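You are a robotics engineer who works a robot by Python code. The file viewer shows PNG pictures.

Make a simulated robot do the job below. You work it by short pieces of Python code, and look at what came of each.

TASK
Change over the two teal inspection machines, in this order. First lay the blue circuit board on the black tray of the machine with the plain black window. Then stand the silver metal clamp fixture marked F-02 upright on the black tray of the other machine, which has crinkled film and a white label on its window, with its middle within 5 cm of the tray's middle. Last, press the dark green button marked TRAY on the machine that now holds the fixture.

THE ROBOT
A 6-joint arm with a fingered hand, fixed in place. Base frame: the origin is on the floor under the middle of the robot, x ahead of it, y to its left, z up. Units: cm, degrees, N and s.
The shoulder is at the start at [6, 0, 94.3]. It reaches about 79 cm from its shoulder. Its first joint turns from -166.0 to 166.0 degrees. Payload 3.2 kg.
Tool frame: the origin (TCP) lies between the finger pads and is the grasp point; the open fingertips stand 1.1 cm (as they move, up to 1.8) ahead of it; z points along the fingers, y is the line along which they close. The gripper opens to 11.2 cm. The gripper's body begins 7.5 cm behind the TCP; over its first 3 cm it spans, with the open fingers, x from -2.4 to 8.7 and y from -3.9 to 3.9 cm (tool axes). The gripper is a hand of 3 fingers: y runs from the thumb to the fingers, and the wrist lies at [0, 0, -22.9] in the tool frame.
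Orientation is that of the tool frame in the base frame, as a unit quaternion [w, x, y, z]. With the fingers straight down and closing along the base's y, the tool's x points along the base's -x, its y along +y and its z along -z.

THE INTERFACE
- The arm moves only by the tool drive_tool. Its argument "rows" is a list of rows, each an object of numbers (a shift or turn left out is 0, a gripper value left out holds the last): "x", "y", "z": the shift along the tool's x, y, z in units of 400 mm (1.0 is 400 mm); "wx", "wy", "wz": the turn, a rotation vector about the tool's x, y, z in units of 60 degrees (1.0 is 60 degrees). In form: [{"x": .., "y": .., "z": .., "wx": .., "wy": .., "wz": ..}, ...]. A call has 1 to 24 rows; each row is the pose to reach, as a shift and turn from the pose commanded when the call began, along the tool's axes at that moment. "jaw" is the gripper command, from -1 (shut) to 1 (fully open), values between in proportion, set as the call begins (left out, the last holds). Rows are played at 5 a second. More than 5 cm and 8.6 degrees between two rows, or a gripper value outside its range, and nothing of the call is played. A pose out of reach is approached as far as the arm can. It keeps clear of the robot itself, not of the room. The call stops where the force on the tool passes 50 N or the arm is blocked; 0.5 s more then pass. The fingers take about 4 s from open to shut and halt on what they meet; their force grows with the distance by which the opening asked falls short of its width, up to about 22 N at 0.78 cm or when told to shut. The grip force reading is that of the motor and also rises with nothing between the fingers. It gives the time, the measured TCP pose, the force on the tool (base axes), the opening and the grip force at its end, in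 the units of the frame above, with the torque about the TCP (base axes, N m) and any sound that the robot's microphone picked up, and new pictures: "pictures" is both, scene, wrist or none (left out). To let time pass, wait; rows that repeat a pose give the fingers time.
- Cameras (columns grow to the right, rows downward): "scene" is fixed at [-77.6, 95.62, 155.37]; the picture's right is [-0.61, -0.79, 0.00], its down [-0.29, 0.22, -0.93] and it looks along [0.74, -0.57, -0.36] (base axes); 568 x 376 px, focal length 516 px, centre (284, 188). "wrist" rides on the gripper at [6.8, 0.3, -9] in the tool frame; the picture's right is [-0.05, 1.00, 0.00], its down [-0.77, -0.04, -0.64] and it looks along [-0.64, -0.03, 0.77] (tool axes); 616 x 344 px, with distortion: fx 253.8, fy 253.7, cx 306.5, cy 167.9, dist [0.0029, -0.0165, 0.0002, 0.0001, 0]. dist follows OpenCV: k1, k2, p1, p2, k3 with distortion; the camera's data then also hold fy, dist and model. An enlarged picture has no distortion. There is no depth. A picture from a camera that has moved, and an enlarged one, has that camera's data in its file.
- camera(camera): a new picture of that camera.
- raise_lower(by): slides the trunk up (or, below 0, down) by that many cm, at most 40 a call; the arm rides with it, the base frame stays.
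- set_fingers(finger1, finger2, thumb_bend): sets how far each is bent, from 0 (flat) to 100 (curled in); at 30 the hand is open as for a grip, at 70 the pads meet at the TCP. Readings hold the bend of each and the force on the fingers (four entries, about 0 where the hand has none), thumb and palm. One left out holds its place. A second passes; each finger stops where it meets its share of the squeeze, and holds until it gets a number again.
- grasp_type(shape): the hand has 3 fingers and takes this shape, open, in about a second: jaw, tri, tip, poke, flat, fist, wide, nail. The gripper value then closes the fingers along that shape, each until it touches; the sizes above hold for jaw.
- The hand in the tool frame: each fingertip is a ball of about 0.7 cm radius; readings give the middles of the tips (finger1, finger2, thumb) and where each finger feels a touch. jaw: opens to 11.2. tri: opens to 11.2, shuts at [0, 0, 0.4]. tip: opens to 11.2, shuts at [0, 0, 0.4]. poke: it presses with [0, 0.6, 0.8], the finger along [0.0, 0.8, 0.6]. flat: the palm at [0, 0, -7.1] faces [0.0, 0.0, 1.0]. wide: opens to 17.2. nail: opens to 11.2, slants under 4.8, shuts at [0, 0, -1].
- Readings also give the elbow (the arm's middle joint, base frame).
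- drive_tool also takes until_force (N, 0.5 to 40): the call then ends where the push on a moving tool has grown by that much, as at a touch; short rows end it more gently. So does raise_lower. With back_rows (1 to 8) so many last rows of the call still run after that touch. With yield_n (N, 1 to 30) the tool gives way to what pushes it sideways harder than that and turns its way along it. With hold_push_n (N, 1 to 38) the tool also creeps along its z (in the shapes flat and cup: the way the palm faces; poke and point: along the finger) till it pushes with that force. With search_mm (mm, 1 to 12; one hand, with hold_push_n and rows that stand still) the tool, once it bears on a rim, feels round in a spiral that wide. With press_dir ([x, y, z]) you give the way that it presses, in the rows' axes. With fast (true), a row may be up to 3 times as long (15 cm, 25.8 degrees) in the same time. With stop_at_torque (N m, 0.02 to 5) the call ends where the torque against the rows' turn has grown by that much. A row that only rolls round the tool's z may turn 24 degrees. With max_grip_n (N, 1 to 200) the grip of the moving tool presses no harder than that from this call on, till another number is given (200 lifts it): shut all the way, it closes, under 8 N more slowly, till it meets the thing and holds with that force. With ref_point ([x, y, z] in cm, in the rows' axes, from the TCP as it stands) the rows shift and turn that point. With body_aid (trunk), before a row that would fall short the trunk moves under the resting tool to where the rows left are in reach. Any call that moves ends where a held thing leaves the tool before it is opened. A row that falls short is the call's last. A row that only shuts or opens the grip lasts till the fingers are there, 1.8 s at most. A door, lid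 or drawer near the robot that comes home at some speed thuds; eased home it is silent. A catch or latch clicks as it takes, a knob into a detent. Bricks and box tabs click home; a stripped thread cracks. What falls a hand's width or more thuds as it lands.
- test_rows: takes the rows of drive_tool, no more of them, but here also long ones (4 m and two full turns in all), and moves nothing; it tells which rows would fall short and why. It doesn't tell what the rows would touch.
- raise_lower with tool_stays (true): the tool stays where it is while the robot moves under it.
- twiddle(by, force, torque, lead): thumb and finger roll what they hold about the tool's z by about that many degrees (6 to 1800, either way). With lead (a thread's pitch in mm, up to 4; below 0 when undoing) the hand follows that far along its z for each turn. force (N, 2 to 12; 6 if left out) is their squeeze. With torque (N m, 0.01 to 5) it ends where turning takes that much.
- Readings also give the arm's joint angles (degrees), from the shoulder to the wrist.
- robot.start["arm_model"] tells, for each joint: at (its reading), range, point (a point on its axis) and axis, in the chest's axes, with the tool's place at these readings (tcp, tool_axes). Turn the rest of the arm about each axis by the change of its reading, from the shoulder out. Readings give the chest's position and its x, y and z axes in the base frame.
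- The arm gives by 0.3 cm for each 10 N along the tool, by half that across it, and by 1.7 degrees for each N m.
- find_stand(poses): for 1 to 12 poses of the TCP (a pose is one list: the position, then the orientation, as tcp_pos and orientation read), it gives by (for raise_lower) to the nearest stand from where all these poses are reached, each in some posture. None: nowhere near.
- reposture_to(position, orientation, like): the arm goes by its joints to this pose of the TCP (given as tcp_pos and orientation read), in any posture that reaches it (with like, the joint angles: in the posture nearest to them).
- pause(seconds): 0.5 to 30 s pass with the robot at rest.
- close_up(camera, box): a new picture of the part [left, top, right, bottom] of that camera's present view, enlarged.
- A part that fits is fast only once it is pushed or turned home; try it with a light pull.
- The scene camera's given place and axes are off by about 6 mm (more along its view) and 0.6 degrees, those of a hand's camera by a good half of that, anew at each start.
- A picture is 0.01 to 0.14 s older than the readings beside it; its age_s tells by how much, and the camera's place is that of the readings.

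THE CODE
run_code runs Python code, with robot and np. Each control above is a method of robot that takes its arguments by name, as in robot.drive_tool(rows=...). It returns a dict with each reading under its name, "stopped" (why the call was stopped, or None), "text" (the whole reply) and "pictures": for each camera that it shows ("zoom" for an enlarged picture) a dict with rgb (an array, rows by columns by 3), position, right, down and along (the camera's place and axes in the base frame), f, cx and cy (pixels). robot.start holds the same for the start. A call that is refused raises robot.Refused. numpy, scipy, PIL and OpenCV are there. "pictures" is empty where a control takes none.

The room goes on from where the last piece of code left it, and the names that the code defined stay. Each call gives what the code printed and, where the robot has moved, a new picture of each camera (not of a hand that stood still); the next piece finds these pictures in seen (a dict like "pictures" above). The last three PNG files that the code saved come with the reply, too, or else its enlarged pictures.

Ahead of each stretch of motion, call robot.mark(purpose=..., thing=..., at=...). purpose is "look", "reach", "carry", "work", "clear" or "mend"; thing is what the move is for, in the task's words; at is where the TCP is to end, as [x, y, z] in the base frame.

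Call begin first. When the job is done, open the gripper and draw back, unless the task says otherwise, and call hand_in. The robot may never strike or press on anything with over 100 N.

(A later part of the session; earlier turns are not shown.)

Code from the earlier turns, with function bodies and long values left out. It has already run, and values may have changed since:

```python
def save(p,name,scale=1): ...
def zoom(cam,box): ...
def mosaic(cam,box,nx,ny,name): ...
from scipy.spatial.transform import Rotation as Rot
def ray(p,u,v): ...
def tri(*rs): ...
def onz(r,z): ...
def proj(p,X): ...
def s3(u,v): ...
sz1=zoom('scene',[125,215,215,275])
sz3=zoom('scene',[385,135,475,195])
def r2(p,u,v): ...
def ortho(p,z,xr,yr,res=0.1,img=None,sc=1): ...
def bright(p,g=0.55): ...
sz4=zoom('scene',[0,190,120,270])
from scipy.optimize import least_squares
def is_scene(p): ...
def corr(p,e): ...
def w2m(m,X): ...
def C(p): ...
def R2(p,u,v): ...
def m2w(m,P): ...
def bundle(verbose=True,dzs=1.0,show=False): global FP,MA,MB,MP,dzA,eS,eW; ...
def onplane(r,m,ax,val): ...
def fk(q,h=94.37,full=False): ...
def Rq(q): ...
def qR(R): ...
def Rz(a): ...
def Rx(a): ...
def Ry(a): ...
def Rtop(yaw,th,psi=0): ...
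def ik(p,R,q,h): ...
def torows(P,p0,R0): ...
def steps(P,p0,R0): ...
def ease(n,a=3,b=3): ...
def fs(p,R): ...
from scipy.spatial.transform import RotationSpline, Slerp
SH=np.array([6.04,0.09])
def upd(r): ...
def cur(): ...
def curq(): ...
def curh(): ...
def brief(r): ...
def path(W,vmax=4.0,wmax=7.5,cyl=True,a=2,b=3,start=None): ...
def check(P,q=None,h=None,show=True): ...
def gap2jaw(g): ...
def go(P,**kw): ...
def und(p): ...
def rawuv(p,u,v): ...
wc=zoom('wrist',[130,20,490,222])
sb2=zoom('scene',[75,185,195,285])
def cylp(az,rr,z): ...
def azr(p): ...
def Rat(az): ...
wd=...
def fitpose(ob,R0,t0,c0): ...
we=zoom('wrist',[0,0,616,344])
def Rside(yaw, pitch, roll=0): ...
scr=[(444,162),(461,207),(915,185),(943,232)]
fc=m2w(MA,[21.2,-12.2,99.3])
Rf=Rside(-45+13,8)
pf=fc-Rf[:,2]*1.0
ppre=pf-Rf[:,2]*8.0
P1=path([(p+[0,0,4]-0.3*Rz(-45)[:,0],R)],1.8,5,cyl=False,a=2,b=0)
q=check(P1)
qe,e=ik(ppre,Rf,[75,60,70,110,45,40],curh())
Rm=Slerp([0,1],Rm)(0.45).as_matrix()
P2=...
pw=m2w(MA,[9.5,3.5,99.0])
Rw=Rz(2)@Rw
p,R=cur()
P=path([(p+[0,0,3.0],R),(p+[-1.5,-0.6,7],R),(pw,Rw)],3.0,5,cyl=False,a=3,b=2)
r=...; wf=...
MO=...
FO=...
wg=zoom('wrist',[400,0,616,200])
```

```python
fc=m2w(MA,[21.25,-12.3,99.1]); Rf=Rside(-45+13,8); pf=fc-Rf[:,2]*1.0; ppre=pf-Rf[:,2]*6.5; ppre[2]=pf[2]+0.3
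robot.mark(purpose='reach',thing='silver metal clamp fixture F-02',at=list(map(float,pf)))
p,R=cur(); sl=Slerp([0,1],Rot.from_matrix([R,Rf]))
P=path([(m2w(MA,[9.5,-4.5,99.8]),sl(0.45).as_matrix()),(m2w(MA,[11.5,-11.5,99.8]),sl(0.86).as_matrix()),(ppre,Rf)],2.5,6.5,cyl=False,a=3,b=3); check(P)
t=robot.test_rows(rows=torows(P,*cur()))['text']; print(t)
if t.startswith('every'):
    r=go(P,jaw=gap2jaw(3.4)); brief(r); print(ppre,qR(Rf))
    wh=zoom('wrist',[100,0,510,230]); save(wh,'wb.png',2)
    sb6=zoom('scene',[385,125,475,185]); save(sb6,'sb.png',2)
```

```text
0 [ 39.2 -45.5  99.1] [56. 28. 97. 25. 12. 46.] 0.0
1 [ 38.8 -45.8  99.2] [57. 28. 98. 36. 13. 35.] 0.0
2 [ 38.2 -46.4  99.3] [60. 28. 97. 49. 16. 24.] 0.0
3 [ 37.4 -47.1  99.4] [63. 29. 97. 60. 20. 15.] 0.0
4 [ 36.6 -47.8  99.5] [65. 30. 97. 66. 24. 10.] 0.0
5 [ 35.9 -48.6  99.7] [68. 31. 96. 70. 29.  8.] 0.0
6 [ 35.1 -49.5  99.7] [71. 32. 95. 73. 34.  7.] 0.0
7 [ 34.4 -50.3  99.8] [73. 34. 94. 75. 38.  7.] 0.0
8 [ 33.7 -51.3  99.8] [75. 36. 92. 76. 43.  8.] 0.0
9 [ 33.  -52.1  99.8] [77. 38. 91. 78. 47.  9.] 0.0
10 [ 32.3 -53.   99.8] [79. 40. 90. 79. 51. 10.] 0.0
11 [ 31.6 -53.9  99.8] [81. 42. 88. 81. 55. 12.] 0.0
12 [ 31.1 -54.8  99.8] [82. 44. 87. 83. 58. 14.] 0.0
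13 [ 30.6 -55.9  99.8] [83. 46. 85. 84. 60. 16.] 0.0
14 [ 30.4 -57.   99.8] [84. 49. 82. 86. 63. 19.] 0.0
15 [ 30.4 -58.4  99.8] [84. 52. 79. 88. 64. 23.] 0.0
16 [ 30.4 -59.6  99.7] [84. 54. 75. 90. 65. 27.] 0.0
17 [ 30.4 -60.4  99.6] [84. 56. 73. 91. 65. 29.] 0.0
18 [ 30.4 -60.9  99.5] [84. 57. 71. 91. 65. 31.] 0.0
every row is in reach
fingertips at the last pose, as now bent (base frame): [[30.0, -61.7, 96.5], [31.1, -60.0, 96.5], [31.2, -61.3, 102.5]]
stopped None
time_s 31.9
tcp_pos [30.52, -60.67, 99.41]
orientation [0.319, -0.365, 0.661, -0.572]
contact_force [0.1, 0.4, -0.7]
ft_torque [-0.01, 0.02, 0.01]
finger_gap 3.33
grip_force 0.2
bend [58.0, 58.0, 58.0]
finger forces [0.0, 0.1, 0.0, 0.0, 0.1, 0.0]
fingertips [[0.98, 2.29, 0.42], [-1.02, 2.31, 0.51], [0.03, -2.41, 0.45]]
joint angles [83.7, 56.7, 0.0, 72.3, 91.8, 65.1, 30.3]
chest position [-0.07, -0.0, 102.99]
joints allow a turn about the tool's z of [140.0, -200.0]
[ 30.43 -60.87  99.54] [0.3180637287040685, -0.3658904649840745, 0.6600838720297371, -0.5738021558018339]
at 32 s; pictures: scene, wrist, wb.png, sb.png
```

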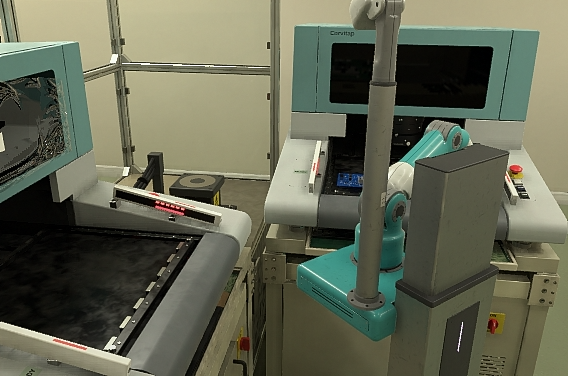

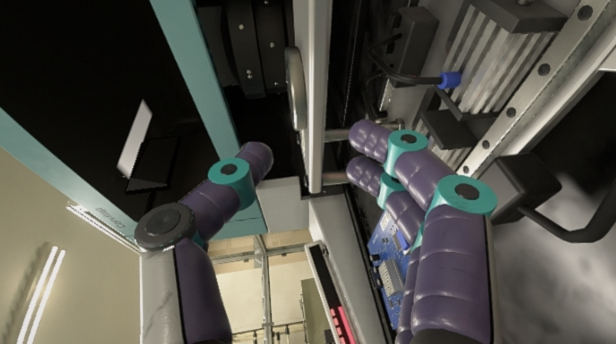

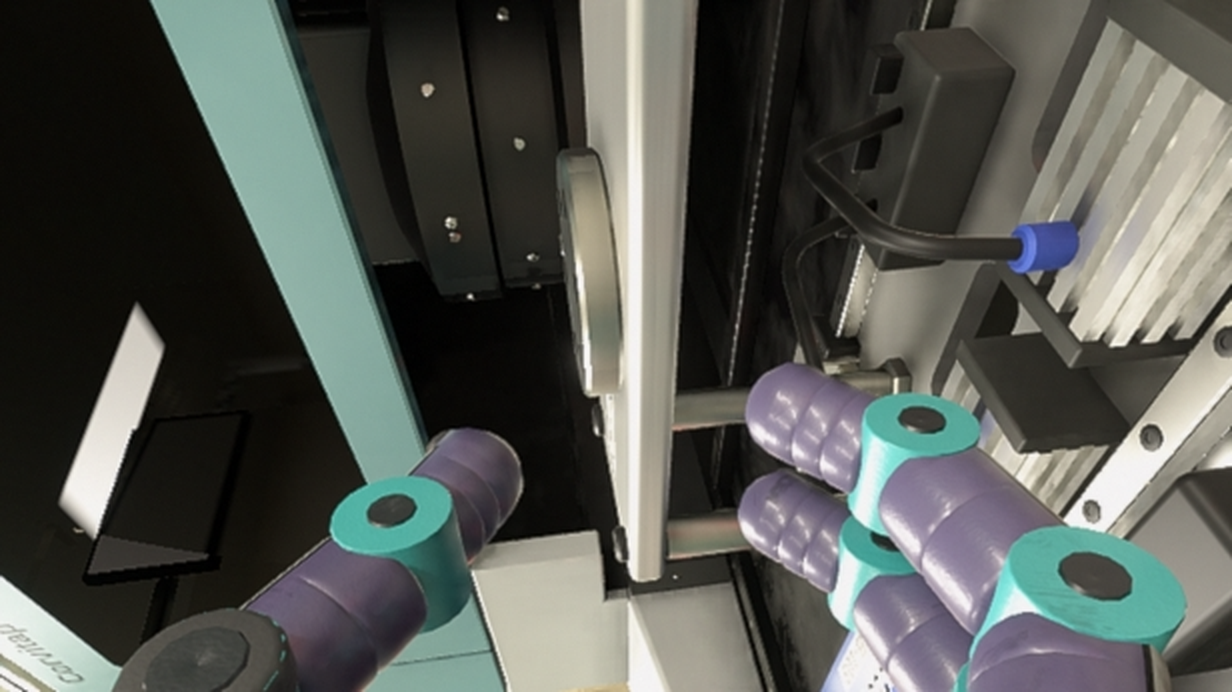

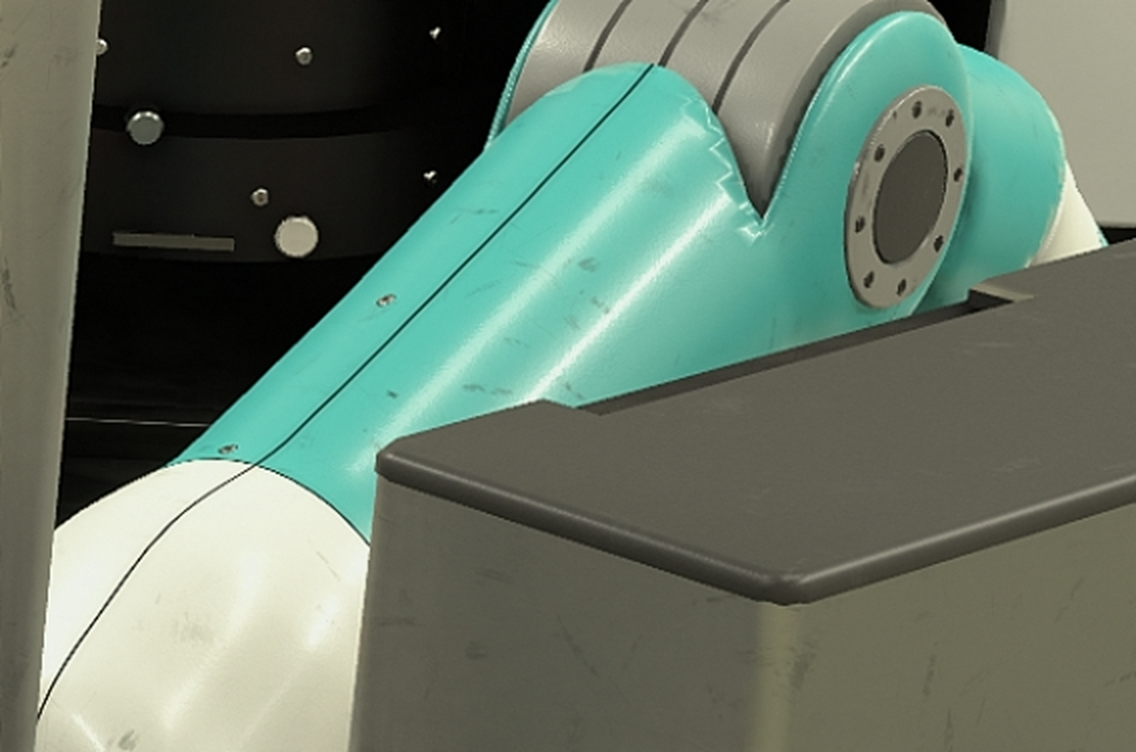

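```python
def bundle2():
    global eS,eW,MA,MB,MP,FP,dzA,EV
    names=sorted({o[1] for o in MO}); fn=sorted({o[0] for o in FO})
    key=lambda p: tuple(np.round(p['position'],0))
    vs=sorted({key(o[3]) for o in MO if not is_scene(o[3])}|{key(o[1]) for o in FO if not is_scene(o[1])})
    x0=np.r_[np.zeros(12),MA,MB,dzA,np.concatenate([MP[n] for n in names])]
    for n in fn: x0=np.r_[x0,tri(*[r2(*o[1:]) for o in FO if o[0]==n])[0]]
    k=19+3*len(names); k2=len(x0); x0=np.r_[x0,np.zeros(6*len(vs))]
    def un(x): return x[:6],x[6:12],x[12:15],x[15:18],x[18],dict(zip(names,x[19:k].reshape(-1,3))),dict(zip(fn,x[k:k2].reshape(-1,3))),dict(zip(vs,x[k2:].reshape(-1,6)))
    def res(x):
        es,ew,ma,mb,dz,P,F,V=un(x); r=[]; cache={}
        def cc(p):
            if id(p) not in cache: cache[id(p)]=corr(p,es if is_scene(p) else ew+V[key(p)])
            return cache[id(p)]
        for m,n,sd,p,u,v in MO:
            X=m2w(ma if m=='A' else mb,P[n]*[1,sd,1])+[0,0,dz*(m=='A')]; sc=is_scene(p)
            r+=list((proj(cc(p),X)-[u/2,v/2])/p['f']/(0.0004 if sc else 0.002)/(3 if n in('hb','ht','gb') else 1))
        for n,p,u,v in FO:
            sc=is_scene(p); r+=list((proj(cc(p),F[n])-[u/2,v/2])/p['f']/(0.0004 if sc else 0.002))
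        for X,p,u,v in KO: r+=list((proj(corr(p,es if is_scene(p) else ew),X)-[u/2,v/2])/p['f']/(0.001 if is_scene(p) else 0.007))
        r+=list(es/[.5,.5,.8,.5,.5,.5])+list(ew/.3)+[P['knob'][0]*100,dz/3]+list((x[k2:].reshape(-1,6)/[.08,.08,.08,.2,.2,.2]).ravel())
        return np.array(r)
    sol=least_squares(res,x0,loss='soft_l1',f_scale=2,max_nfev=15)
    eS,eW,MA,MB,dzA,MP,FP,EV=un(sol.x); r_=res(sol.x)
    print('rms',np.sqrt((r_**2).mean()),'max',abs(r_).max(),abs(r_).argmax()//2-len(MO)); print('eS',eS,'eW',eW,'A',MA,'B',MB,'dz',dzA)
p,R=cur(); ft=[p+R@t for t in r['fingertips']]
KO=[(np.array([53.05,51.44,87.13]),wc,870,395),(np.array([52.25,50,86.16]),wc,846,511),(np.array([47.34,54.25,86.08]),wc,373,475),(np.array([53.05,51.44,87.13]),sb2,540,333),
(ft[0],wh,793,409),(ft[1],wh,781,514),(ft[2],wh,475,475)]
FO+=[('xps',wh,617,545),('xps2',wh,596,420),('xps2',sz3,444,160)]
bundle2()
for k in FP:
    if k[0]=='x': print(k,w2m(MA,FP[k]))
print(MP['s1'],MP['tray'],FP['lab'])
print('puck top',onplane(R2(sz3,692,175),MA,0,21.2))
print('plate front edge',onplane(R2(wh,629,300),MA,0,18.1),onplane(R2(wh,680,300),MA,0,18.1))
print('puck',onplane(R2(wh,581,300),MA,0,18.8),onplane(R2(wh,565,270),MA,0,21.2),'hose',onplane(R2(wh,803,160),MA,0,21),onplane(R2(wh,866,235),MA,0,18.2),onplane(R2(wh,1012,247),MA,0,17.3))
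print([w2m(MA,x) for x in ft])
```

```text
rms 2.1419532033624975 max 31.668096052086902 63
eS [ 0.03 -0.01  0.14  0.06 -0.07 -0.38] eW [-0.09 -0.19  0.42  0.08  0.09  0.07] A [ 30.07 -41.28 -45.44] B [30.74 52.69 44.82] dz 1.798112365848963
xf1 [15.56  1.94 84.8 ]
xf2 [28.96  1.94 84.53]
xfit [ 17.79 -10.54  91.01]
xh1 [25.75 -1.94 89.15]
xh2 [24.67 -3.33 89.16]
xh3 [23.19 -1.93 89.17]
xh4 [20.05 -1.9  89.24]
xps [18.54 -5.29 98.75]
xps2 [22.73 -5.7  98.76]
xs1 [15.06 -2.52 90.09]
xs2 [28.31 -2.76 89.77]
[-0.04 28.3  85.08] [ 0.98 38.72 88.56] [54.45 56.69 84.77]
puck top [ 21.2  -12.49  99.06]
plate front edge [ 18.1  -13.55  98.75] [ 18.1  -13.43  97.85]
puck [ 18.8  -13.13  99.53] [ 21.2  -12.12  99.64] hose [ 21.   -14.17  94.86] [ 18.2  -14.29  94.63] [ 17.3  -14.39  92.47]
[array([ 14.44, -14.2 ,  97.08]), array([ 14.06, -12.24,  97.06]), array([ 14.9 , -13.14, 101.73])]
at 32 s; pictures: none, as the robot has not moved
```

```python
_ls=least_squares
def least_squares(f,x0,**kw):
    if kw.get('max_nfev')==15: return _ls(f,x0,method='lm')
    return _ls(f,x0,**kw)
bundle2(); print(len(FO))
for k in FP:
    if k[0]=='x': print(k,w2m(MA,FP[k]))
print(MP['s1'],MP['tray'],FP['lab'])
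print('puck top',onplane(R2(sz3,692,175),MA,0,21.2))
print('plate front edge',onplane(R2(wh,629,300),MA,0,18.1),onplane(R2(wh,680,300),MA,0,18.1))
print('puck',onplane(R2(wh,581,300),MA,0,18.8),onplane(R2(wh,565,270),MA,0,21.2),'hose',onplane(R2(wh,803,160),MA,0,21),onplane(R2(wh,866,235),MA,0,18.2),onplane(R2(wh,1012,247),MA,0,17.3))
print([w2m(MA,x) for x in ft])
```

```text
rms 1.5994985092598364 max 23.022519472211624 63
eS [ 0.76  0.63 -0.6   0.07 -0.43 -1.08] eW [-0.08 -0.28  0.92  0.07 -0.05 -0.36] A [ 30.32 -41.39 -44.6 ] B [30.52 52.92 45.29] dz 2.6046997963097005
60
xf1 [13.97  2.46 85.53]
xf2 [26.28  2.52 85.65]
xfit [ 17.46 -10.03  91.34]
xh1 [25.41 -1.82 89.24]
xh2 [24.35 -3.19 89.24]
xh3 [22.93 -1.82 89.22]
xh4 [19.88 -1.8  89.25]
xps [18.52 -5.23 98.54]
xps2 [23.16 -5.31 98.55]
xs1 [14.98 -2.43 90.03]
xs2 [27.78 -2.46 90.03]
[-0.03 28.42 83.93] [ 0.85 38.86 87.75] [54.5  57.23 83.38]
puck top [ 21.2  -12.41  99.06]
plate front edge [ 18.1  -13.52  98.75] [ 18.1  -13.41  97.83]
puck [ 18.8  -13.11  99.53] [ 21.2  -12.14  99.66] hose [ 21.   -14.22  94.86] [ 18.2  -14.29  94.61] [ 17.3  -14.4   92.45]
[array([ 13.98, -14.51,  97.08]), array([ 13.63, -12.54,  97.06]), array([ 14.45, -13.45, 101.73])]
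at 32 s; pictures: none, as the robot has not moved
```

```python
KO.pop(3); bundle2()
for k in FP:
    if k[0]=='x': print(k,w2m(MA,FP[k]))
print(MP['s1'],MP['tray'],FP['lab'])
print('puck top',onplane(R2(sz3,692,175),MA,0,21.0),'right screw',w2m(MA,onz(R2(wf,1125,250),FP['xs1'][2])))
print('plate front edge',onplane(R2(wh,629,300),MA,0,18.0),onplane(R2(wh,680,300),MA,0,18.0))
o1,d1=R2(wh,575,149);o2,d2=R2(wh,600,395); dm=(d1+d2)/np.linalg.norm(d1+d2); print('puck c',w2m(MA,o1+dm*2.6/np.sin(np.arccos(d1@d2)/2)))
print('back rail',[w2m(MB,onz(R2(sz4,*uv),MP['s1'][2]-0.1)) for uv in ((466,363),(428,355),(0,712))])
print('front rail',[w2m(MB,onz(R2(sz1,*uv),MP['s1'][2]-0.0)) for uv in ((745,345),(866,312),(702,339))])
print(w2m(MB,np.r_[SH,0]))
for dd,ll,yw,pt in ((22,-0.5,17,8),(22.5,-0.5,17,8),(23,-0.5,17,8),(22.5,-0.5,19,8)):
    Rp=Rside(MB[2]+yw,pt); pp=m2w(MB,[dd,ll,98.7-dzA])-Rp[:,2]*1.0
    print(dd,ik(pp,Rp,[-58,78,30,150,12,20],curh()))
```

```text
rms 0.38979667743041224 max 1.4151226510972732 68
eS [ 0.25 -0.09  0.5   0.17 -0.25 -0.71] eW [-0.14 -0.18  0.13 -0.13  0.   -0.13] A [ 30.35 -41.05 -45.06] B [30.74 52.63 45.07] dz 2.163018179887918
xf1 [14.02  2.48 86.37]
xf2 [26.43  2.55 86.44]
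xfit [17.38 -9.96 92.16]
xh1 [25.27 -1.77 90.08]
xh2 [24.22 -3.14 90.07]
xh3 [22.81 -1.78 90.06]
xh4 [19.78 -1.76 90.09]
xps [18.65 -5.34 99.12]
xps2 [23.5  -5.33 99.12]
xs1 [14.91 -2.4  90.87]
xs2 [27.62 -2.38 90.87]
[-0.04 28.22 85.3 ] [ 1.06 38.57 88.85] [54.41 56.75 84.88]
puck top [ 21.   -12.3   99.81] right screw [ 14.83 -22.14  90.87]
plate front edge [ 18.   -14.06  98.83] [ 18.   -13.95  97.91]
puck c [ 21.33 -12.23  99.24]
back rail [array([ 45.43, -27.34,  85.2 ]), array([ 47.01, -27.71,  85.2 ]), array([45.67, -3.9 , 85.2 ])]
front rail [array([  1.25, -24.66,  85.3 ]), array([ -1.04, -26.77,  85.3 ]), array([  2.34, -24.8 ,  85.3 ])]
[-54.64 -19.62   0.  ]
22 (array([-57.82,  78.68,  31.01, 156.39,  14.33,  15.4 ]), 4.863931510699566e-14)
22.5 (array([-57.71,  82.95,  21.86, 145.04,   9.29,  29.45]), 4.2990537054779107e-14)
23 (array([-57.63,  86.69,  13.9 , 120.18,   5.86,  56.18]), 0.34972591988515095)
22.5 (array([-56.87,  84.36,  18.84, 123.03,  10.15,  50.56]), 1.51531056440701e-13)
at 32 s; pictures: none, as the robot has not moved
```

```python
fc=m2w(MA,[21.2,-12.3,98.85]); pf=fc-Rf[:,2]*1.1; pf[2]=98.95
robot.mark(purpose='reach',thing='silver metal clamp fixture F-02',at=list(map(float,pf)))
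p,R=cur(); pm=(p+pf)/2; pm[2]=99.15
P=path([(pm,Rf),(pf,Rf)],0.5,3,cyl=False,a=1,b=2); check(P,show=False)
r=go(P,until_force=4); brief(r); print(pf)
wi=zoom('wrist',[100,0,510,260]); save(wi,'wb.png',2)
```

```text
stopped None
time_s 35.3
tcp_pos [35.73, -64.38, 99.17]
orientation [0.319, -0.365, 0.659, -0.575]
contact_force [-1.2, 0.3, -0.1]
ft_torque [-0.03, 0.0, 0.01]
finger_gap 3.33
grip_force 0.1
bend [58.0, 58.0, 58.0]
finger forces [0.0, 0.0, 0.0, 0.1, 0.0, 0.0]
fingertips [[0.98, 2.29, 0.42], [-1.02, 2.31, 0.51], [0.03, -2.41, 0.45]]
joint angles [78.7, 67.5, 0.0, 49.9, 89.9, 56.4, 45.0]
chest position [-0.07, -0.01, 102.99]
joints allow a turn about the tool's z of [120.0, -210.0]
[ 35.7  -64.17  98.95]
at 35 s; pictures: scene, wrist, wb.png
```

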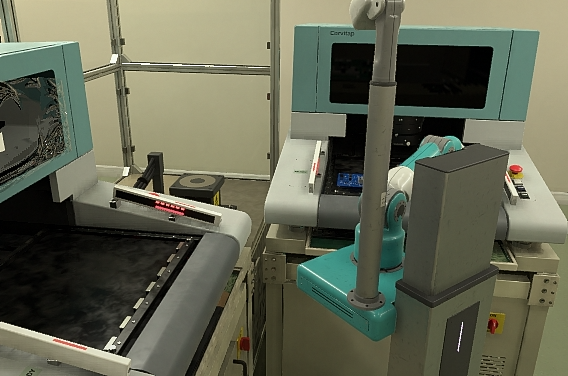

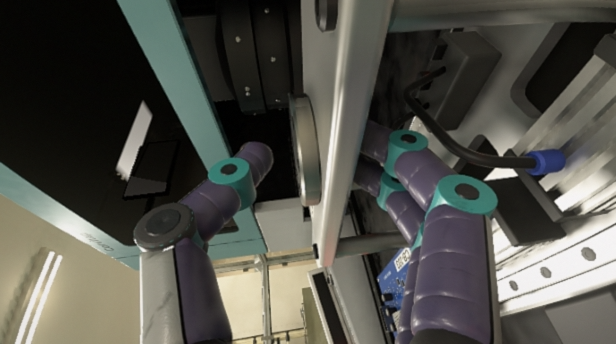

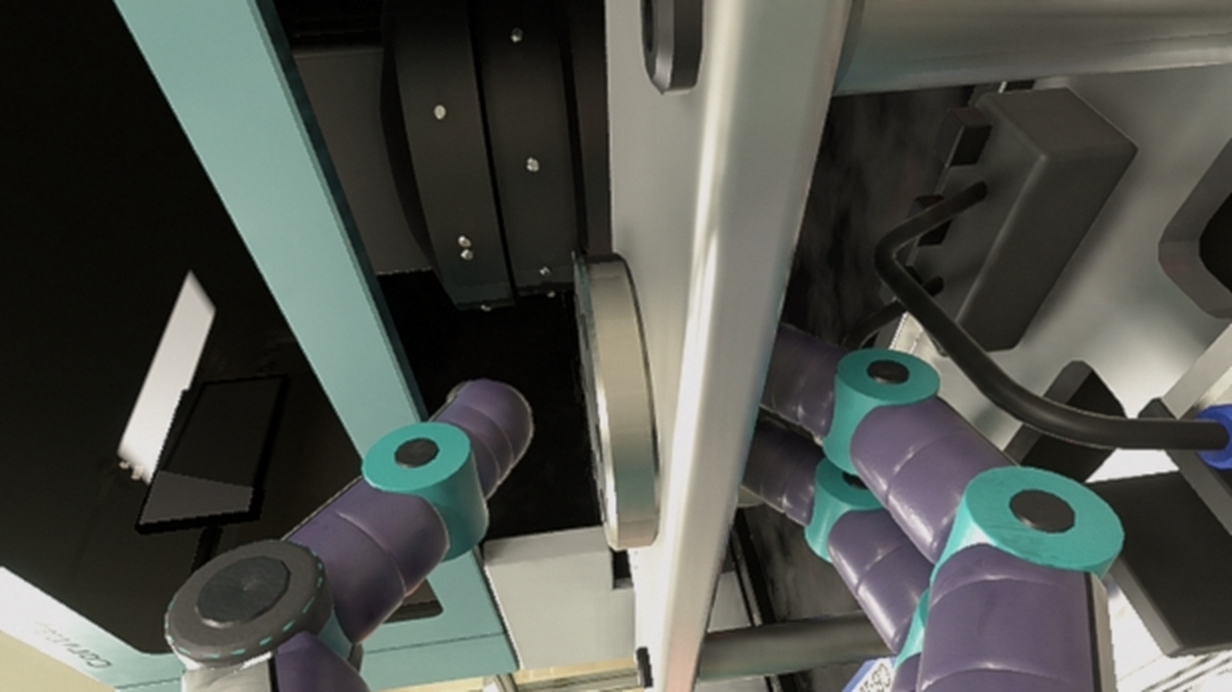

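```python
r=upd(robot.drive_tool(rows=[{}]*6,jaw=-1,max_grip_n=200)); brief(r)
wi2=zoom('wrist',[100,0,510,260]); save(wi2,'wb.png',2)
```

```text
stopped None
time_s 37.6
tcp_pos [35.74, -64.41, 99.16]
orientation [0.32, -0.364, 0.659, -0.575]
contact_force [2.1, -0.1, 0.4]
ft_torque [0.0, -0.01, -0.02]
finger_gap 1.36
grip_force 21.8
bend [64.0, 64.0, 67.0]
finger forces [10.3, 10.2, 0.0, 0.0, 20.7, 0.0]
fingertips [[1.03, 1.55, 0.44], [-0.99, 1.63, 0.34], [0.01, -0.97, 0.27]]
joint angles [78.7, 67.6, 0.0, 49.8, 90.0, 56.4, 44.9]
chest position [-0.06, -0.01, 102.99]
mean force [0.13, -0.49, -0.09]
touch [[0.95, 1.18, 0.47], [-0.99, 1.19, 0.37], [0.02, -0.69, 0.5]]
joints allow a turn about the tool's z of [120.0, -210.0]
at 38 s; pictures: scene, wrist, wb.png
```

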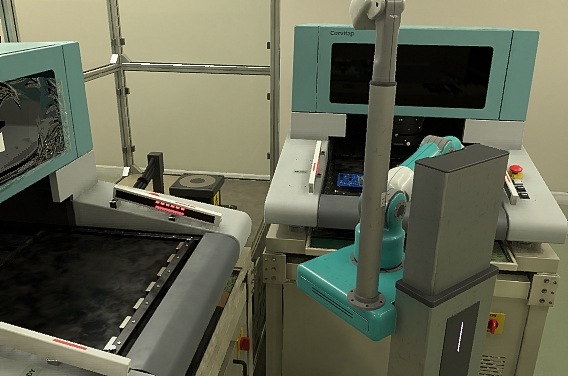

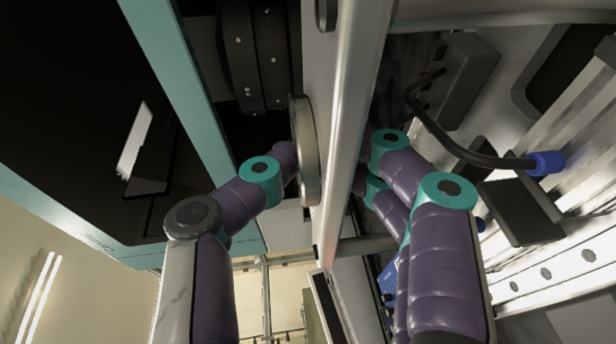

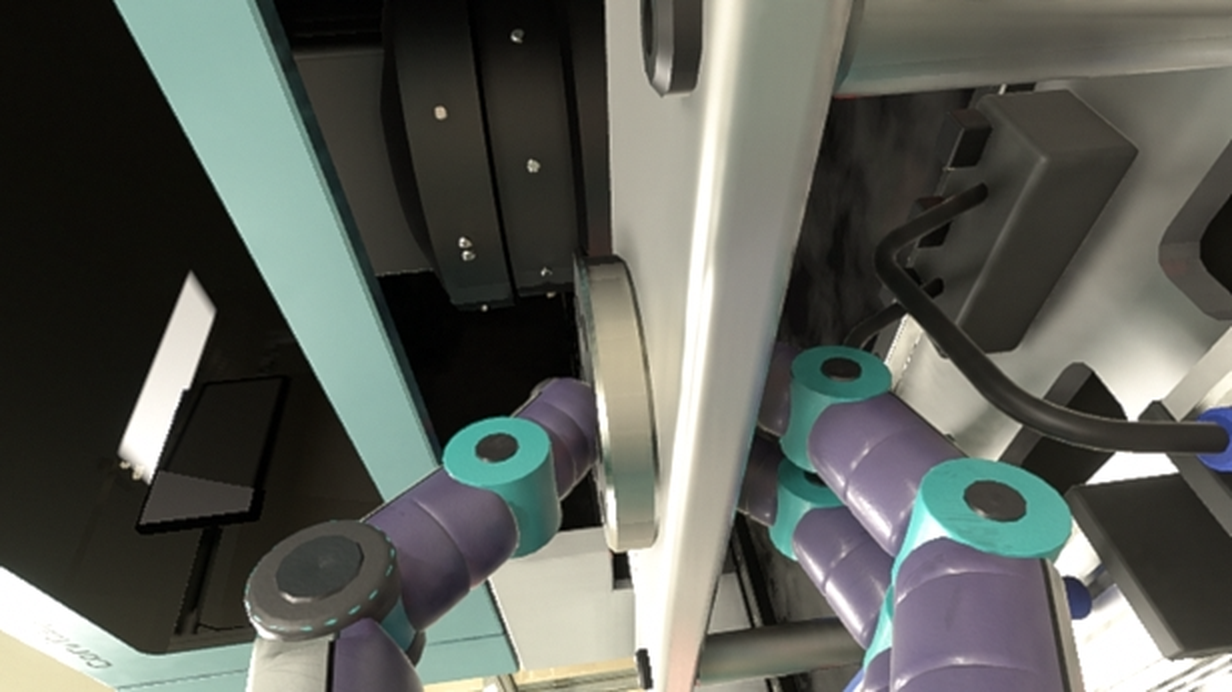

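```python
pF,RF=cur(); lA=Rz(MA[2])[:,1]; dA=Rz(MA[2])[:,0]
foff=RF.T@(fc-pF)
Rp=Rz(MB[2]+3.5-MA[2])@RF; pp=m2w(MB,[22.3,-0.3,98.85-dzA])-Rp@foff; print(pp)
robot.mark(purpose='carry',thing='silver metal clamp fixture F-02',at=list(map(float,pp)))
r=go([(pF+[0,0,z]+lA*max(0,z-0.8)*0.25,RF) for z in (0.15,0.35,0.6,0.9,1.3,1.8,2.4,2.9,3.2)]); brief(r)
wj=zoom('wrist',[100,0,510,260]); save(wj,'wb.png',2)
```

```text
[46.42 67.31 97.  ]
stopped None
time_s 40.6
tcp_pos [36.27, -64.11, 102.25]
orientation [0.318, -0.366, 0.662, -0.572]
contact_force [0.4, 0.6, -24.0]
ft_torque [0.1, 0.14, 0.0]
finger_gap 1.55
grip_force 22.2
bend [56.0, 56.0, 73.0]
finger forces [16.9, 16.6, 0.1, 0.0, 9.3, 0.1]
fingertips [[0.97, 2.52, 0.59], [-0.99, 2.62, 0.66], [0.01, -0.01, -0.11]]
joint angles [78.1, 62.5, 0.0, 52.6, 88.5, 54.9, 48.4]
chest position [-0.0, -0.13, 103.04]
touch [[0.94, 2.22, 0.56], [-1.06, 2.17, 0.57], [-0.04, 0.5, -0.08]]
joints allow a turn about the tool's z of [120.0, -220.0]
at 41 s; pictures: scene, wrist, wb.png
```

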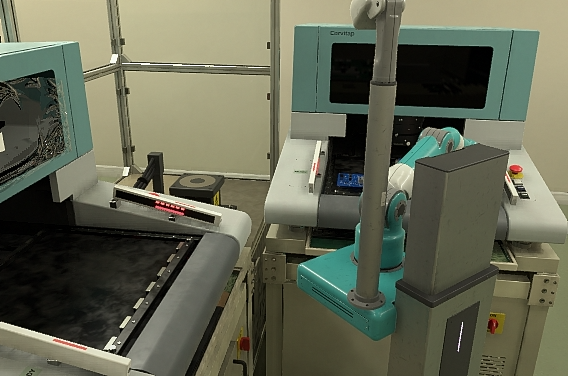

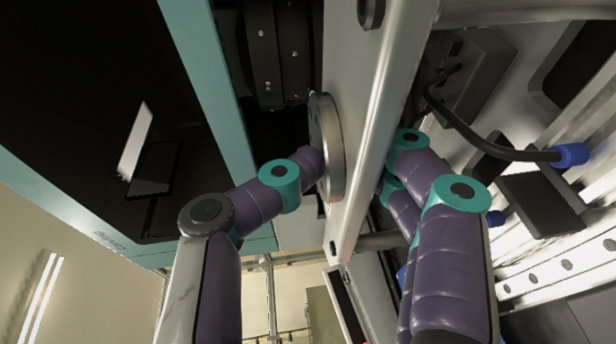

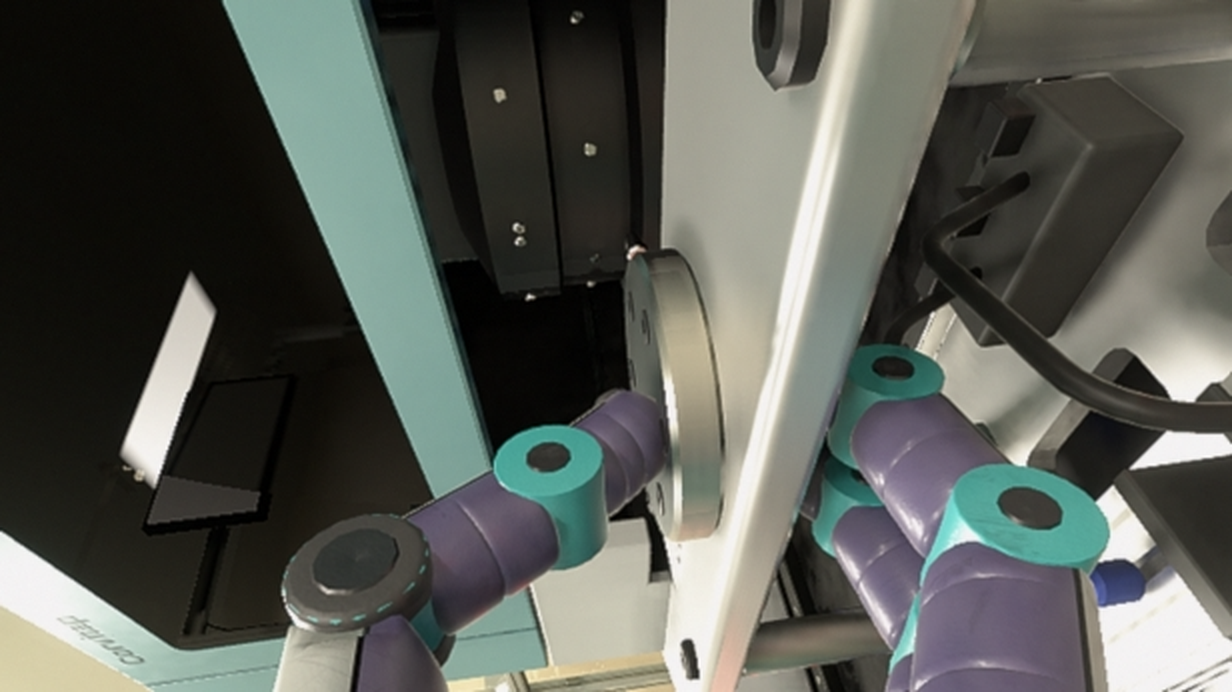

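```python
LM={}
for n,a,b in (('vt',(937,72),(1045,153)),('vb',(1016,72),(1138,148)),('hp',(812,160),(886,255)),('hv',(897,115),(982,190)),('vbb',(965,28),(1067,88))):
    X,e=tri(R2(wh,*a),R2(wi,*b)); LM[n]=X; print(n,w2m(MA,X),e)
LM['sR']=m2w(MA,onplane(R2(wi,653,10),MA,0,18.7)); LM['sL']=m2w(MA,onplane(R2(wi,641,667),MA,1,-5.34)); print(w2m(MA,LM['sR']),w2m(MA,LM['sL']))
p,R=cur()
ob=[(LM['vt'],wj,1091,144),(LM['vb'],wj,1185,135),(LM['hp'],wj,935,245),(LM['hv'],wj,1024,180),(LM['vbb'],wj,1108,75),(LM['sR'],wj,767,12),(LM['sL'],wj,686,658)]
Rx_,tx,e=fitpose(ob,np.eye(3),fc+[0,0,2],fc); print(w2m(MA,tx),e,Rot.from_matrix(Rz(45)@Rx_@Rz(-45)).as_euler('ZYX',degrees=True))
print(azr(p),azr(pp))
```

```text
vt [ 23.79 -14.9   90.96] [0.0, 0.0]
vb [ 23.99 -14.68  88.89] [0.02, 0.02]
hp [ 23.21 -13.44  93.74] [0.0, 0.0]
hv [ 24.85 -13.51  91.05] [0.03, 0.03]
vbb [ 25.91 -14.94  89.35] [0.03, 0.03]
[ 18.7  -19.45  99.16] [18.89 -5.34 99.08]
[ 21.41 -11.58 101.05] 2.2783108741908524 [-0.31  0.09 -1.19]
(np.float64(-64.78555415347414), np.float64(70.96120700777293)) (np.float64(59.005298363800456), np.float64(78.41611562426255))
at 41 s; pictures: none, as the robot has not moved
```

```python
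p,R=cur(); Rcar=R.copy()
def Ryaw(fy): return Rz(fy-MA[2])@Rcar   # fixture yaw in the base frame
foff=R.T@(tx-p); Rp=Ryaw(MB[2]+4.5); pp=m2w(MB,[22.2,-0.3,98.85-dzA])-Rp@foff; print(pp,azr(pp))
mid=(cylp(-4,62,118),Ryaw(-4+4))
P1=path([(cylp(-63.5,68.5,107.5),Ryaw(-44.5)),(cylp(-56,64,115),Ryaw(-40)),(cylp(-42,62,118),Ryaw(-30)),mid],4.0,5,a=5,b=3)
q=check(P1)
P2=path([(cylp(30,63,117.5),Ryaw(28)),(cylp(48,66,116),Ryaw(44)),(cylp(56.5,72,110),Ryaw(50)),(pp+[0,0,4]-0.6*Rz(59)[:,0],Rp)],4.2,5,a=3,b=5,start=mid)
q=check(P2,q); check([(pp+[0,0,2],Rp),(pp,Rp),(pp-[0,0,1.2],Rp)],q)
# clearance of the fixture's outline over the cheeks and bars
def clear(P):
    out=[]
    for p_,R_ in P:
        Rr=R_@Rcar.T@Rz(MA[2]); c=p_+R_@foff; m=99; hd=99
        for a in np.linspace(-13.5,7.5,8):
            for b in np.linspace(-15,15,21):
                X=c+Rr@[a,b,-12.7]
                for M,dz in ((MA,dzA),(MB,0)):
                    d,l,z=w2m(M,X)
                    if abs(l)<48: hd=min(hd,38-d)
                    if -18<d<38 and 29<abs(l)<48: m=min(m,z-(93.8+0.2*d+dz))
        out.append((round(m,1),round(hd,1)))
    return np.array(out).min(0)
print(clear(P1),clear(P2))
t=robot.test_rows(rows=torows(P1,*cur()))['text']; print(t)
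print(robot.test_rows(rows=torows(P1[2::3]+P2[1::2]+[(pp,Rp),(pp-[0,0,1.2],Rp)],*cur()))['text'])
```

```text
[46.44 67.11 97.89] (np.float64(58.91855533879882), np.float64(78.25317175537006))
0 [ 36.2 -63.8 102.9] [78. 63. 51. 87. 54. 51.] 0.0
1 [ 36.2 -63.3 104. ] [78. 60. 54. 87. 54. 50.] 0.0
2 [ 36.3 -62.3 105.8] [78. 56. 58. 88. 54. 50.] 0.0
3 [ 36.7 -60.9 108. ] [77. 51. 63. 88. 54. 50.] 0.0
4 [ 37.7 -58.8 110.4] [76. 46. 68. 88. 53. 51.] 0.0
5 [ 39.3 -56.2 112.8] [73. 41. 72. 88. 52. 52.] 0.0
6 [ 41.4 -53.4 114.8] [70. 36. 76. 88. 51. 53.] 0.0
7 [ 44.  -50.6 116. ] [67. 33. 78. 89. 50. 54.] 0.0
8 [ 46.5 -47.8 117. ] [63. 31. 80. 89. 48. 55.] 0.0
9 [ 49.1 -44.8 117.7] [60. 29. 82. 90. 47. 55.] 0.0
10 [ 51.7 -41.8 118. ] [56. 28. 83. 91. 45. 55.] 0.0
11 [ 54.3 -38.8 118. ] [52. 28. 83. 93. 44. 55.] 0.0
12 [ 56.7 -35.7 118. ] [47. 27. 84. 95. 43. 54.] 0.0
13 [ 58.9 -32.3 118. ] [43. 27. 85. 96. 42. 53.] 0.0
14 [ 60.9 -28.9 118. ] [39. 27. 85. 98. 40. 53.] 0.0
15 [ 62.6 -25.3 118. ] [35. 26. 86. 99. 39. 52.] 0.0
16 [ 64.1 -21.6 118. ] [ 31.  26.  86. 101.  38.  51.] 0.0
17 [ 65.4 -17.9 118. ] [ 27.  26.  87. 102.  37.  51.] 0.0
18 [ 66.4 -14.  118. ] [ 23.  26.  87. 104.  36.  50.] 0.0
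19 [ 67.2 -10.2 118. ] [ 19.  25.  88. 105.  35.  49.] 0.0
20 [ 67.6  -7.2 118. ] [ 16.  25.  88. 106.  35.  49.] 0.0
21 [ 67.8  -5.2 118. ] [ 14.  25.  88. 107.  34.  48.] 0.0
22 [ 67.9  -4.2 118. ] [ 13.  25.  88. 107.  34.  48.] 0.0
0 [ 68.   -3.2 118. ] [ 12.  25.  88. 108.  34.  48.] 0.0
1 [ 68.   -1.2 118. ] [ 10.  25.  88. 109.  33.  47.] 0.0
2 [ 68.    1.9 118. ] [  7.  25.  89. 110.  32.  46.] 0.0
3 [ 67.8   5.9 118. ] [  3.  25.  89. 112.  31.  45.] 0.0
4 [ 67.4  10.  117.9] [ -1.  24.  89. 114.  31.  44.] 0.0
5 [ 66.7  14.  117.9] [ -5.  25.  89. 116.  30.  43.] 0.0
6 [ 65.8  18.  117.8] [ -9.  25.  89. 118.  29.  42.] 0.0
7 [ 64.7  21.9 117.7] [-14.  25.  89. 120.  28.  41.] 0.0
8 [ 63.3  25.7 117.7] [-18.  25.  89. 122.  27.  40.] 0.0
9 [ 61.7  29.4 117.6] [-22.  25.  89. 123.  27.  38.] 0.0
10 [ 59.8  33.1 117.5] [-26.  26.  88. 125.  26.  37.] 0.0
11 [ 57.9  36.6 117.3] [-29.  26.  88. 126.  25.  37.] 0.0
12 [ 55.9  40.2 117.1] [-33.  27.  86. 127.  25.  36.] 0.0
13 [ 53.7  43.6 116.8] [-37.  29.  85. 128.  24.  36.] 0.0
14 [ 51.6  47.  116.3] [-41.  30.  83. 129.  23.  35.] 0.0
15 [ 49.4  50.4 115.7] [-45.  33.  80. 131.  23.  34.] 0.0
16 [ 47.8  53.9 114.2] [-48.  37.  76. 134.  22.  31.] 0.0
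17 [ 46.5  57.2 112.3] [-51.  42.  71. 138.  21.  28.] 0.0
18 [ 45.8  60.3 109.8] [-54.  48.  65. 142.  20.  26.] 0.0
19 [ 45.6  62.7 107.4] [-55.  55.  58. 145.  18.  24.] 0.0
20 [ 45.6  64.4 105.3] [-56.  60.  51. 147.  17.  23.] 0.0
21 [ 45.8  65.5 103.6] [-57.  65.  44. 148.  15.  24.] 0.0
22 [ 46.   66.3 102.5] [-57.  69.  39. 147.  13.  26.] 0.0
23 [ 46.1  66.6 101.9] [-57.  71.  35. 145.  11.  28.] 0.0
0 [46.4 67.1 99.9] [-57.  77.  28. 139.  10.  36.] 0.0
1 [46.4 67.1 97.9] [-57.  79.  27. 145.  11.  29.] 0.0
2 [46.4 67.1 96.7] [-57.  81.  27. 147.  12.  26.] 0.0
[3.2 9.3] [4.  7.7]
every row is in reach
fingertips at the last pose, as now bent (base frame): [[68.2, -4.9, 115.2], [67.7, -2.9, 115.1], [67.6, -3.9, 117.8]]
every row is in reach
fingertips at the last pose, as now bent (base frame): [[47.3, 67.0, 93.4], [45.5, 67.9, 93.3], [46.3, 67.2, 96.0]]
at 41 s; pictures: scene, wrist
```

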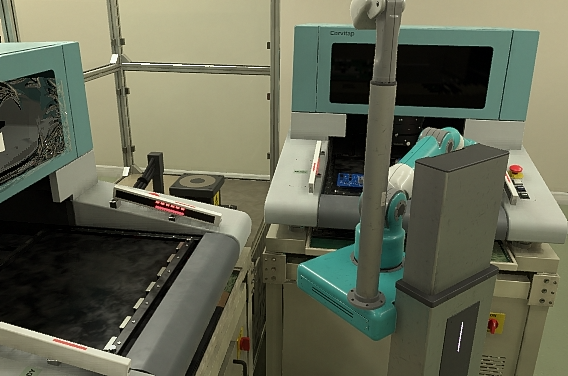

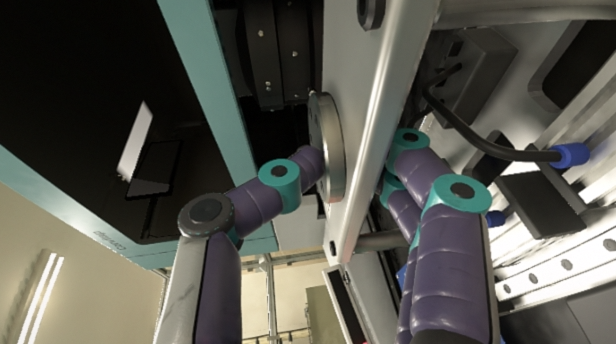

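```python
robot.mark(purpose='carry',thing='silver metal clamp fixture F-02',at=list(map(float,pp)))
r=go(P1); brief(r)
sb7=zoom('scene',[200,70,350,190]); save(sb7,'sb.png',2)
```

```text
stopped None
time_s 46.4
tcp_pos [67.69, -3.87, 117.9]
orientation [-0.508, 0.595, -0.471, 0.407]
contact_force [0.1, -0.8, -24.9]
ft_torque [-0.05, 0.13, 0.02]
finger_gap 1.54
grip_force 22.2
bend [56.0, 56.0, 75.0]
finger forces [15.6, 17.2, 0.0, 0.0, 8.7, 0.0]
fingertips [[1.03, 2.62, 0.63], [-0.99, 2.62, 0.66], [0.01, -0.01, -0.11]]
joint angles [12.7, 23.9, 0.0, 89.6, 108.8, 33.2, 46.7]
chest position [0.38, 0.0, 103.02]
touch [[0.97, 2.09, 0.59], [-1.03, 2.33, 0.53], [-0.01, 0.5, -0.07]]
joints allow a turn about the tool's z of [120.0, -220.0]
at 46 s; pictures: scene, wrist, sb.png
```

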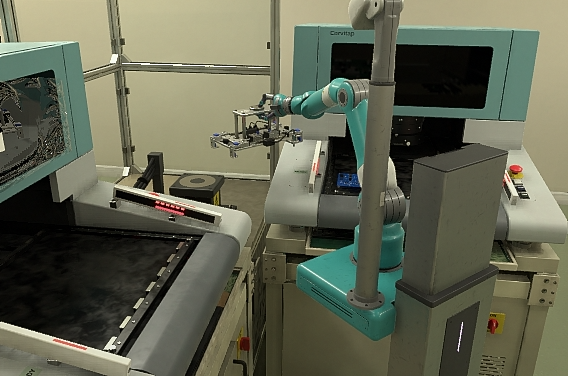

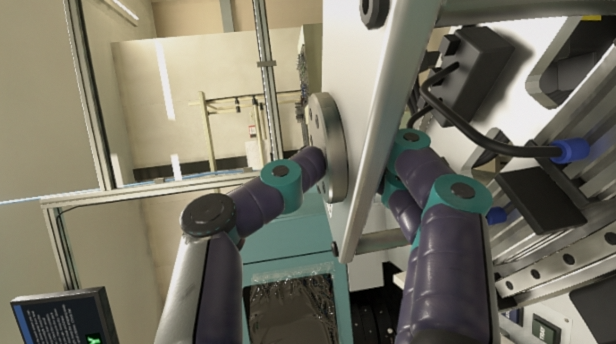

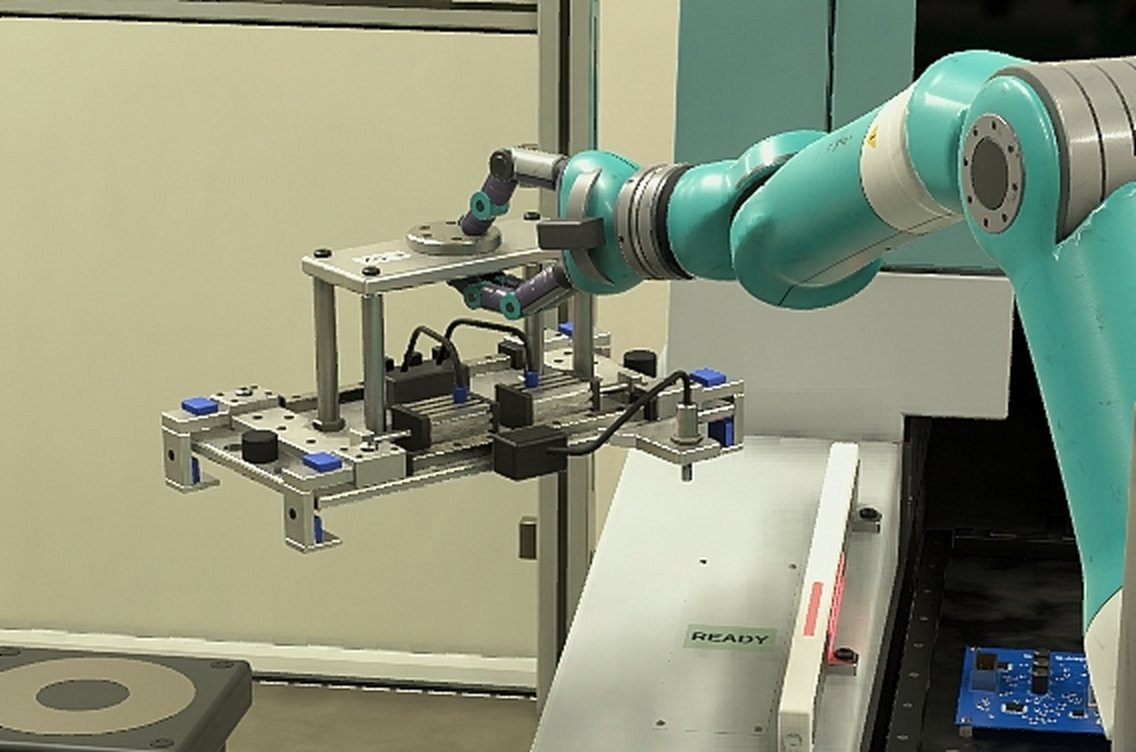

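```python
r=upd(robot.drive_tool(rows=torows(P2,*mid))); brief(r); print(P2[-1][0],qR(Rp))
sb8=zoom('scene',[0,165,190,330]); save(sb8,'sb.png',2)
```

```text
stopped None
time_s 51.7
tcp_pos [45.75, 67.07, 101.07]
orientation [-0.63, 0.74, -0.177, 0.155]
contact_force [-0.4, 0.7, -23.4]
ft_torque [-0.1, 0.05, -0.01]
finger_gap 1.55
grip_force 22.7
bend [56.0, 55.0, 75.0]
finger forces [16.5, 16.6, 0.1, 0.0, 9.4, 0.0]
fingertips [[1.06, 2.59, 0.68], [-1.01, 2.66, 0.65], [0.03, 0.11, -0.25]]
joint angles [-57.9, 71.9, 0.0, 34.5, 144.8, 10.2, 28.6]
chest position [0.23, 0.19, 103.07]
touch [[0.97, 2.3, 0.62], [-0.97, 2.23, 0.57], [-0.05, 0.66, -0.09]]
joints allow a turn about the tool's z of [150.0, -200.0]
[ 46.13  66.59 101.89] [-0.635902689581844, 0.7345779989941037, -0.17973489751037208, 0.15400746538181678]
at 52 s; pictures: scene, wrist, sb.png
```

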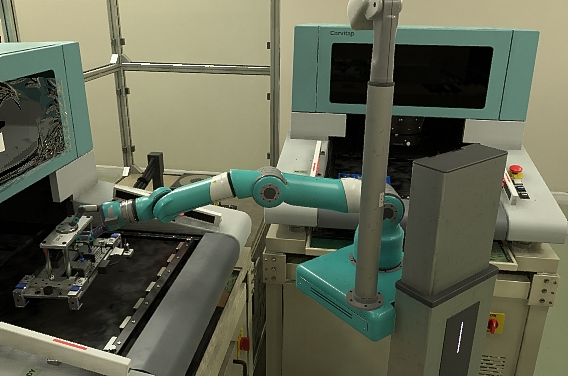

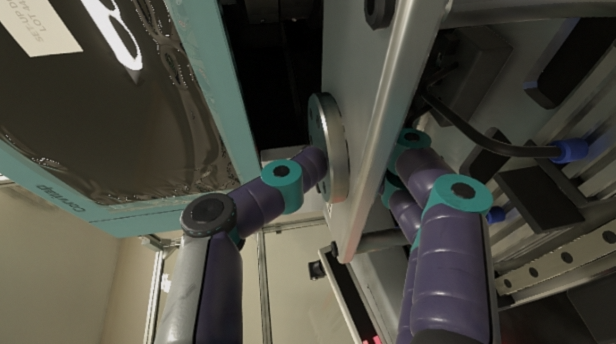

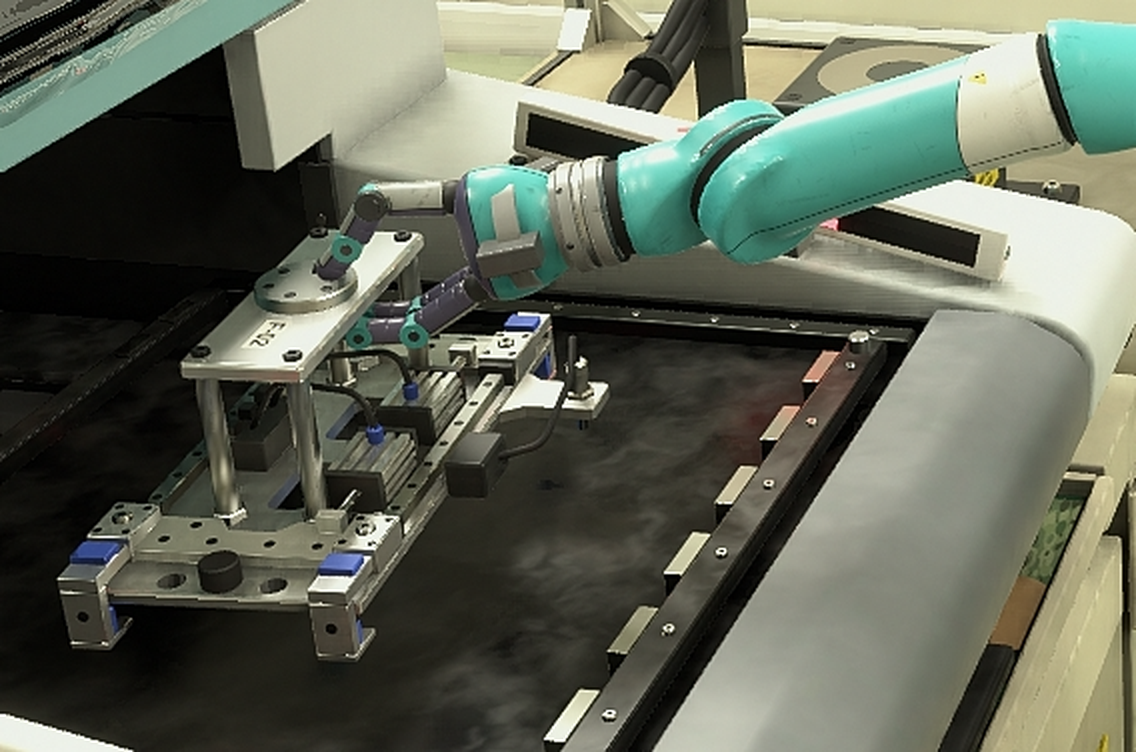

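```python
def mir(X): a=w2m(MA,X); a[1]=2*(-12.28)-a[1]; return m2w(MA,a)
def fixpose(pic,uvs,R0,t0):
    Xs=[FP['xps'],FP['xps2'],mir(FP['xps2']),mir(FP['xps']),FP['xs1'],FP['xs2'],mir(FP['xs1'])]
    Rr,t,e=fitpose([(X,pic)+uv for X,uv in zip(Xs,uvs) if uv],R0,t0,fc)
    print(w2m(MB,t),e,Rot.from_matrix(Rz(-MB[2])@Rr@Rz(MA[2])).as_euler('ZYX',degrees=True)); return Rr,t
p,R=cur(); print('by hand',w2m(MB,p+R@foff))
Rr,t=fixpose(sb8,[(292,355),(200,351),(319,233),(402,235),(366,529),(123,518),(507,342)],Rz(94),p)
dB=Rz(MB[2])[:,0]; lB=Rz(MB[2])[:,1]
now=w2m(MB,p+R@foff); sh=(22.55-now[0])*dB+(-0.6-now[1])*lB; print(sh)
Pd=[(p+sh*min(1,(i+1)/5)+[0,0,-z],R) for i,z in enumerate([0.3,0.75,1.2,1.65,2.1,2.5,2.8,3.05,3.3,3.55,3.8,4.05,4.3,4.5,4.7,4.9,5.1,5.3])]
print(robot.test_rows(rows=torows(Pd,p,R))['text'])
check(Pd[4::4],h=curh()-0.0)
```

```text
by hand [21.67  0.15 99.85]
[21.67  0.66 99.91] 0.664492166443741 [ 4.8   0.28 -1.85]
[1.15 0.09 0.  ]
every row is in reach
fingertips at the last pose, as now bent (base frame): [[48.2, 66.8, 93.2], [46.4, 67.6, 93.1], [47.0, 66.8, 95.8]]
0 [46.9 67.2 99. ] [-57.  81.  20. 106.   7.  69.] 0.0
1 [46.9 67.2 97.8] [-57.  83.  19. 112.   7.  63.] 0.0
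2 [46.9 67.2 96.8] [-57.  85.  16. 108.   7.  67.] 0.0
3 [46.9 67.2 96. ] [-57.  87.  14. 106.   7.  69.] 0.03
at 52 s; pictures: scene, wrist
```

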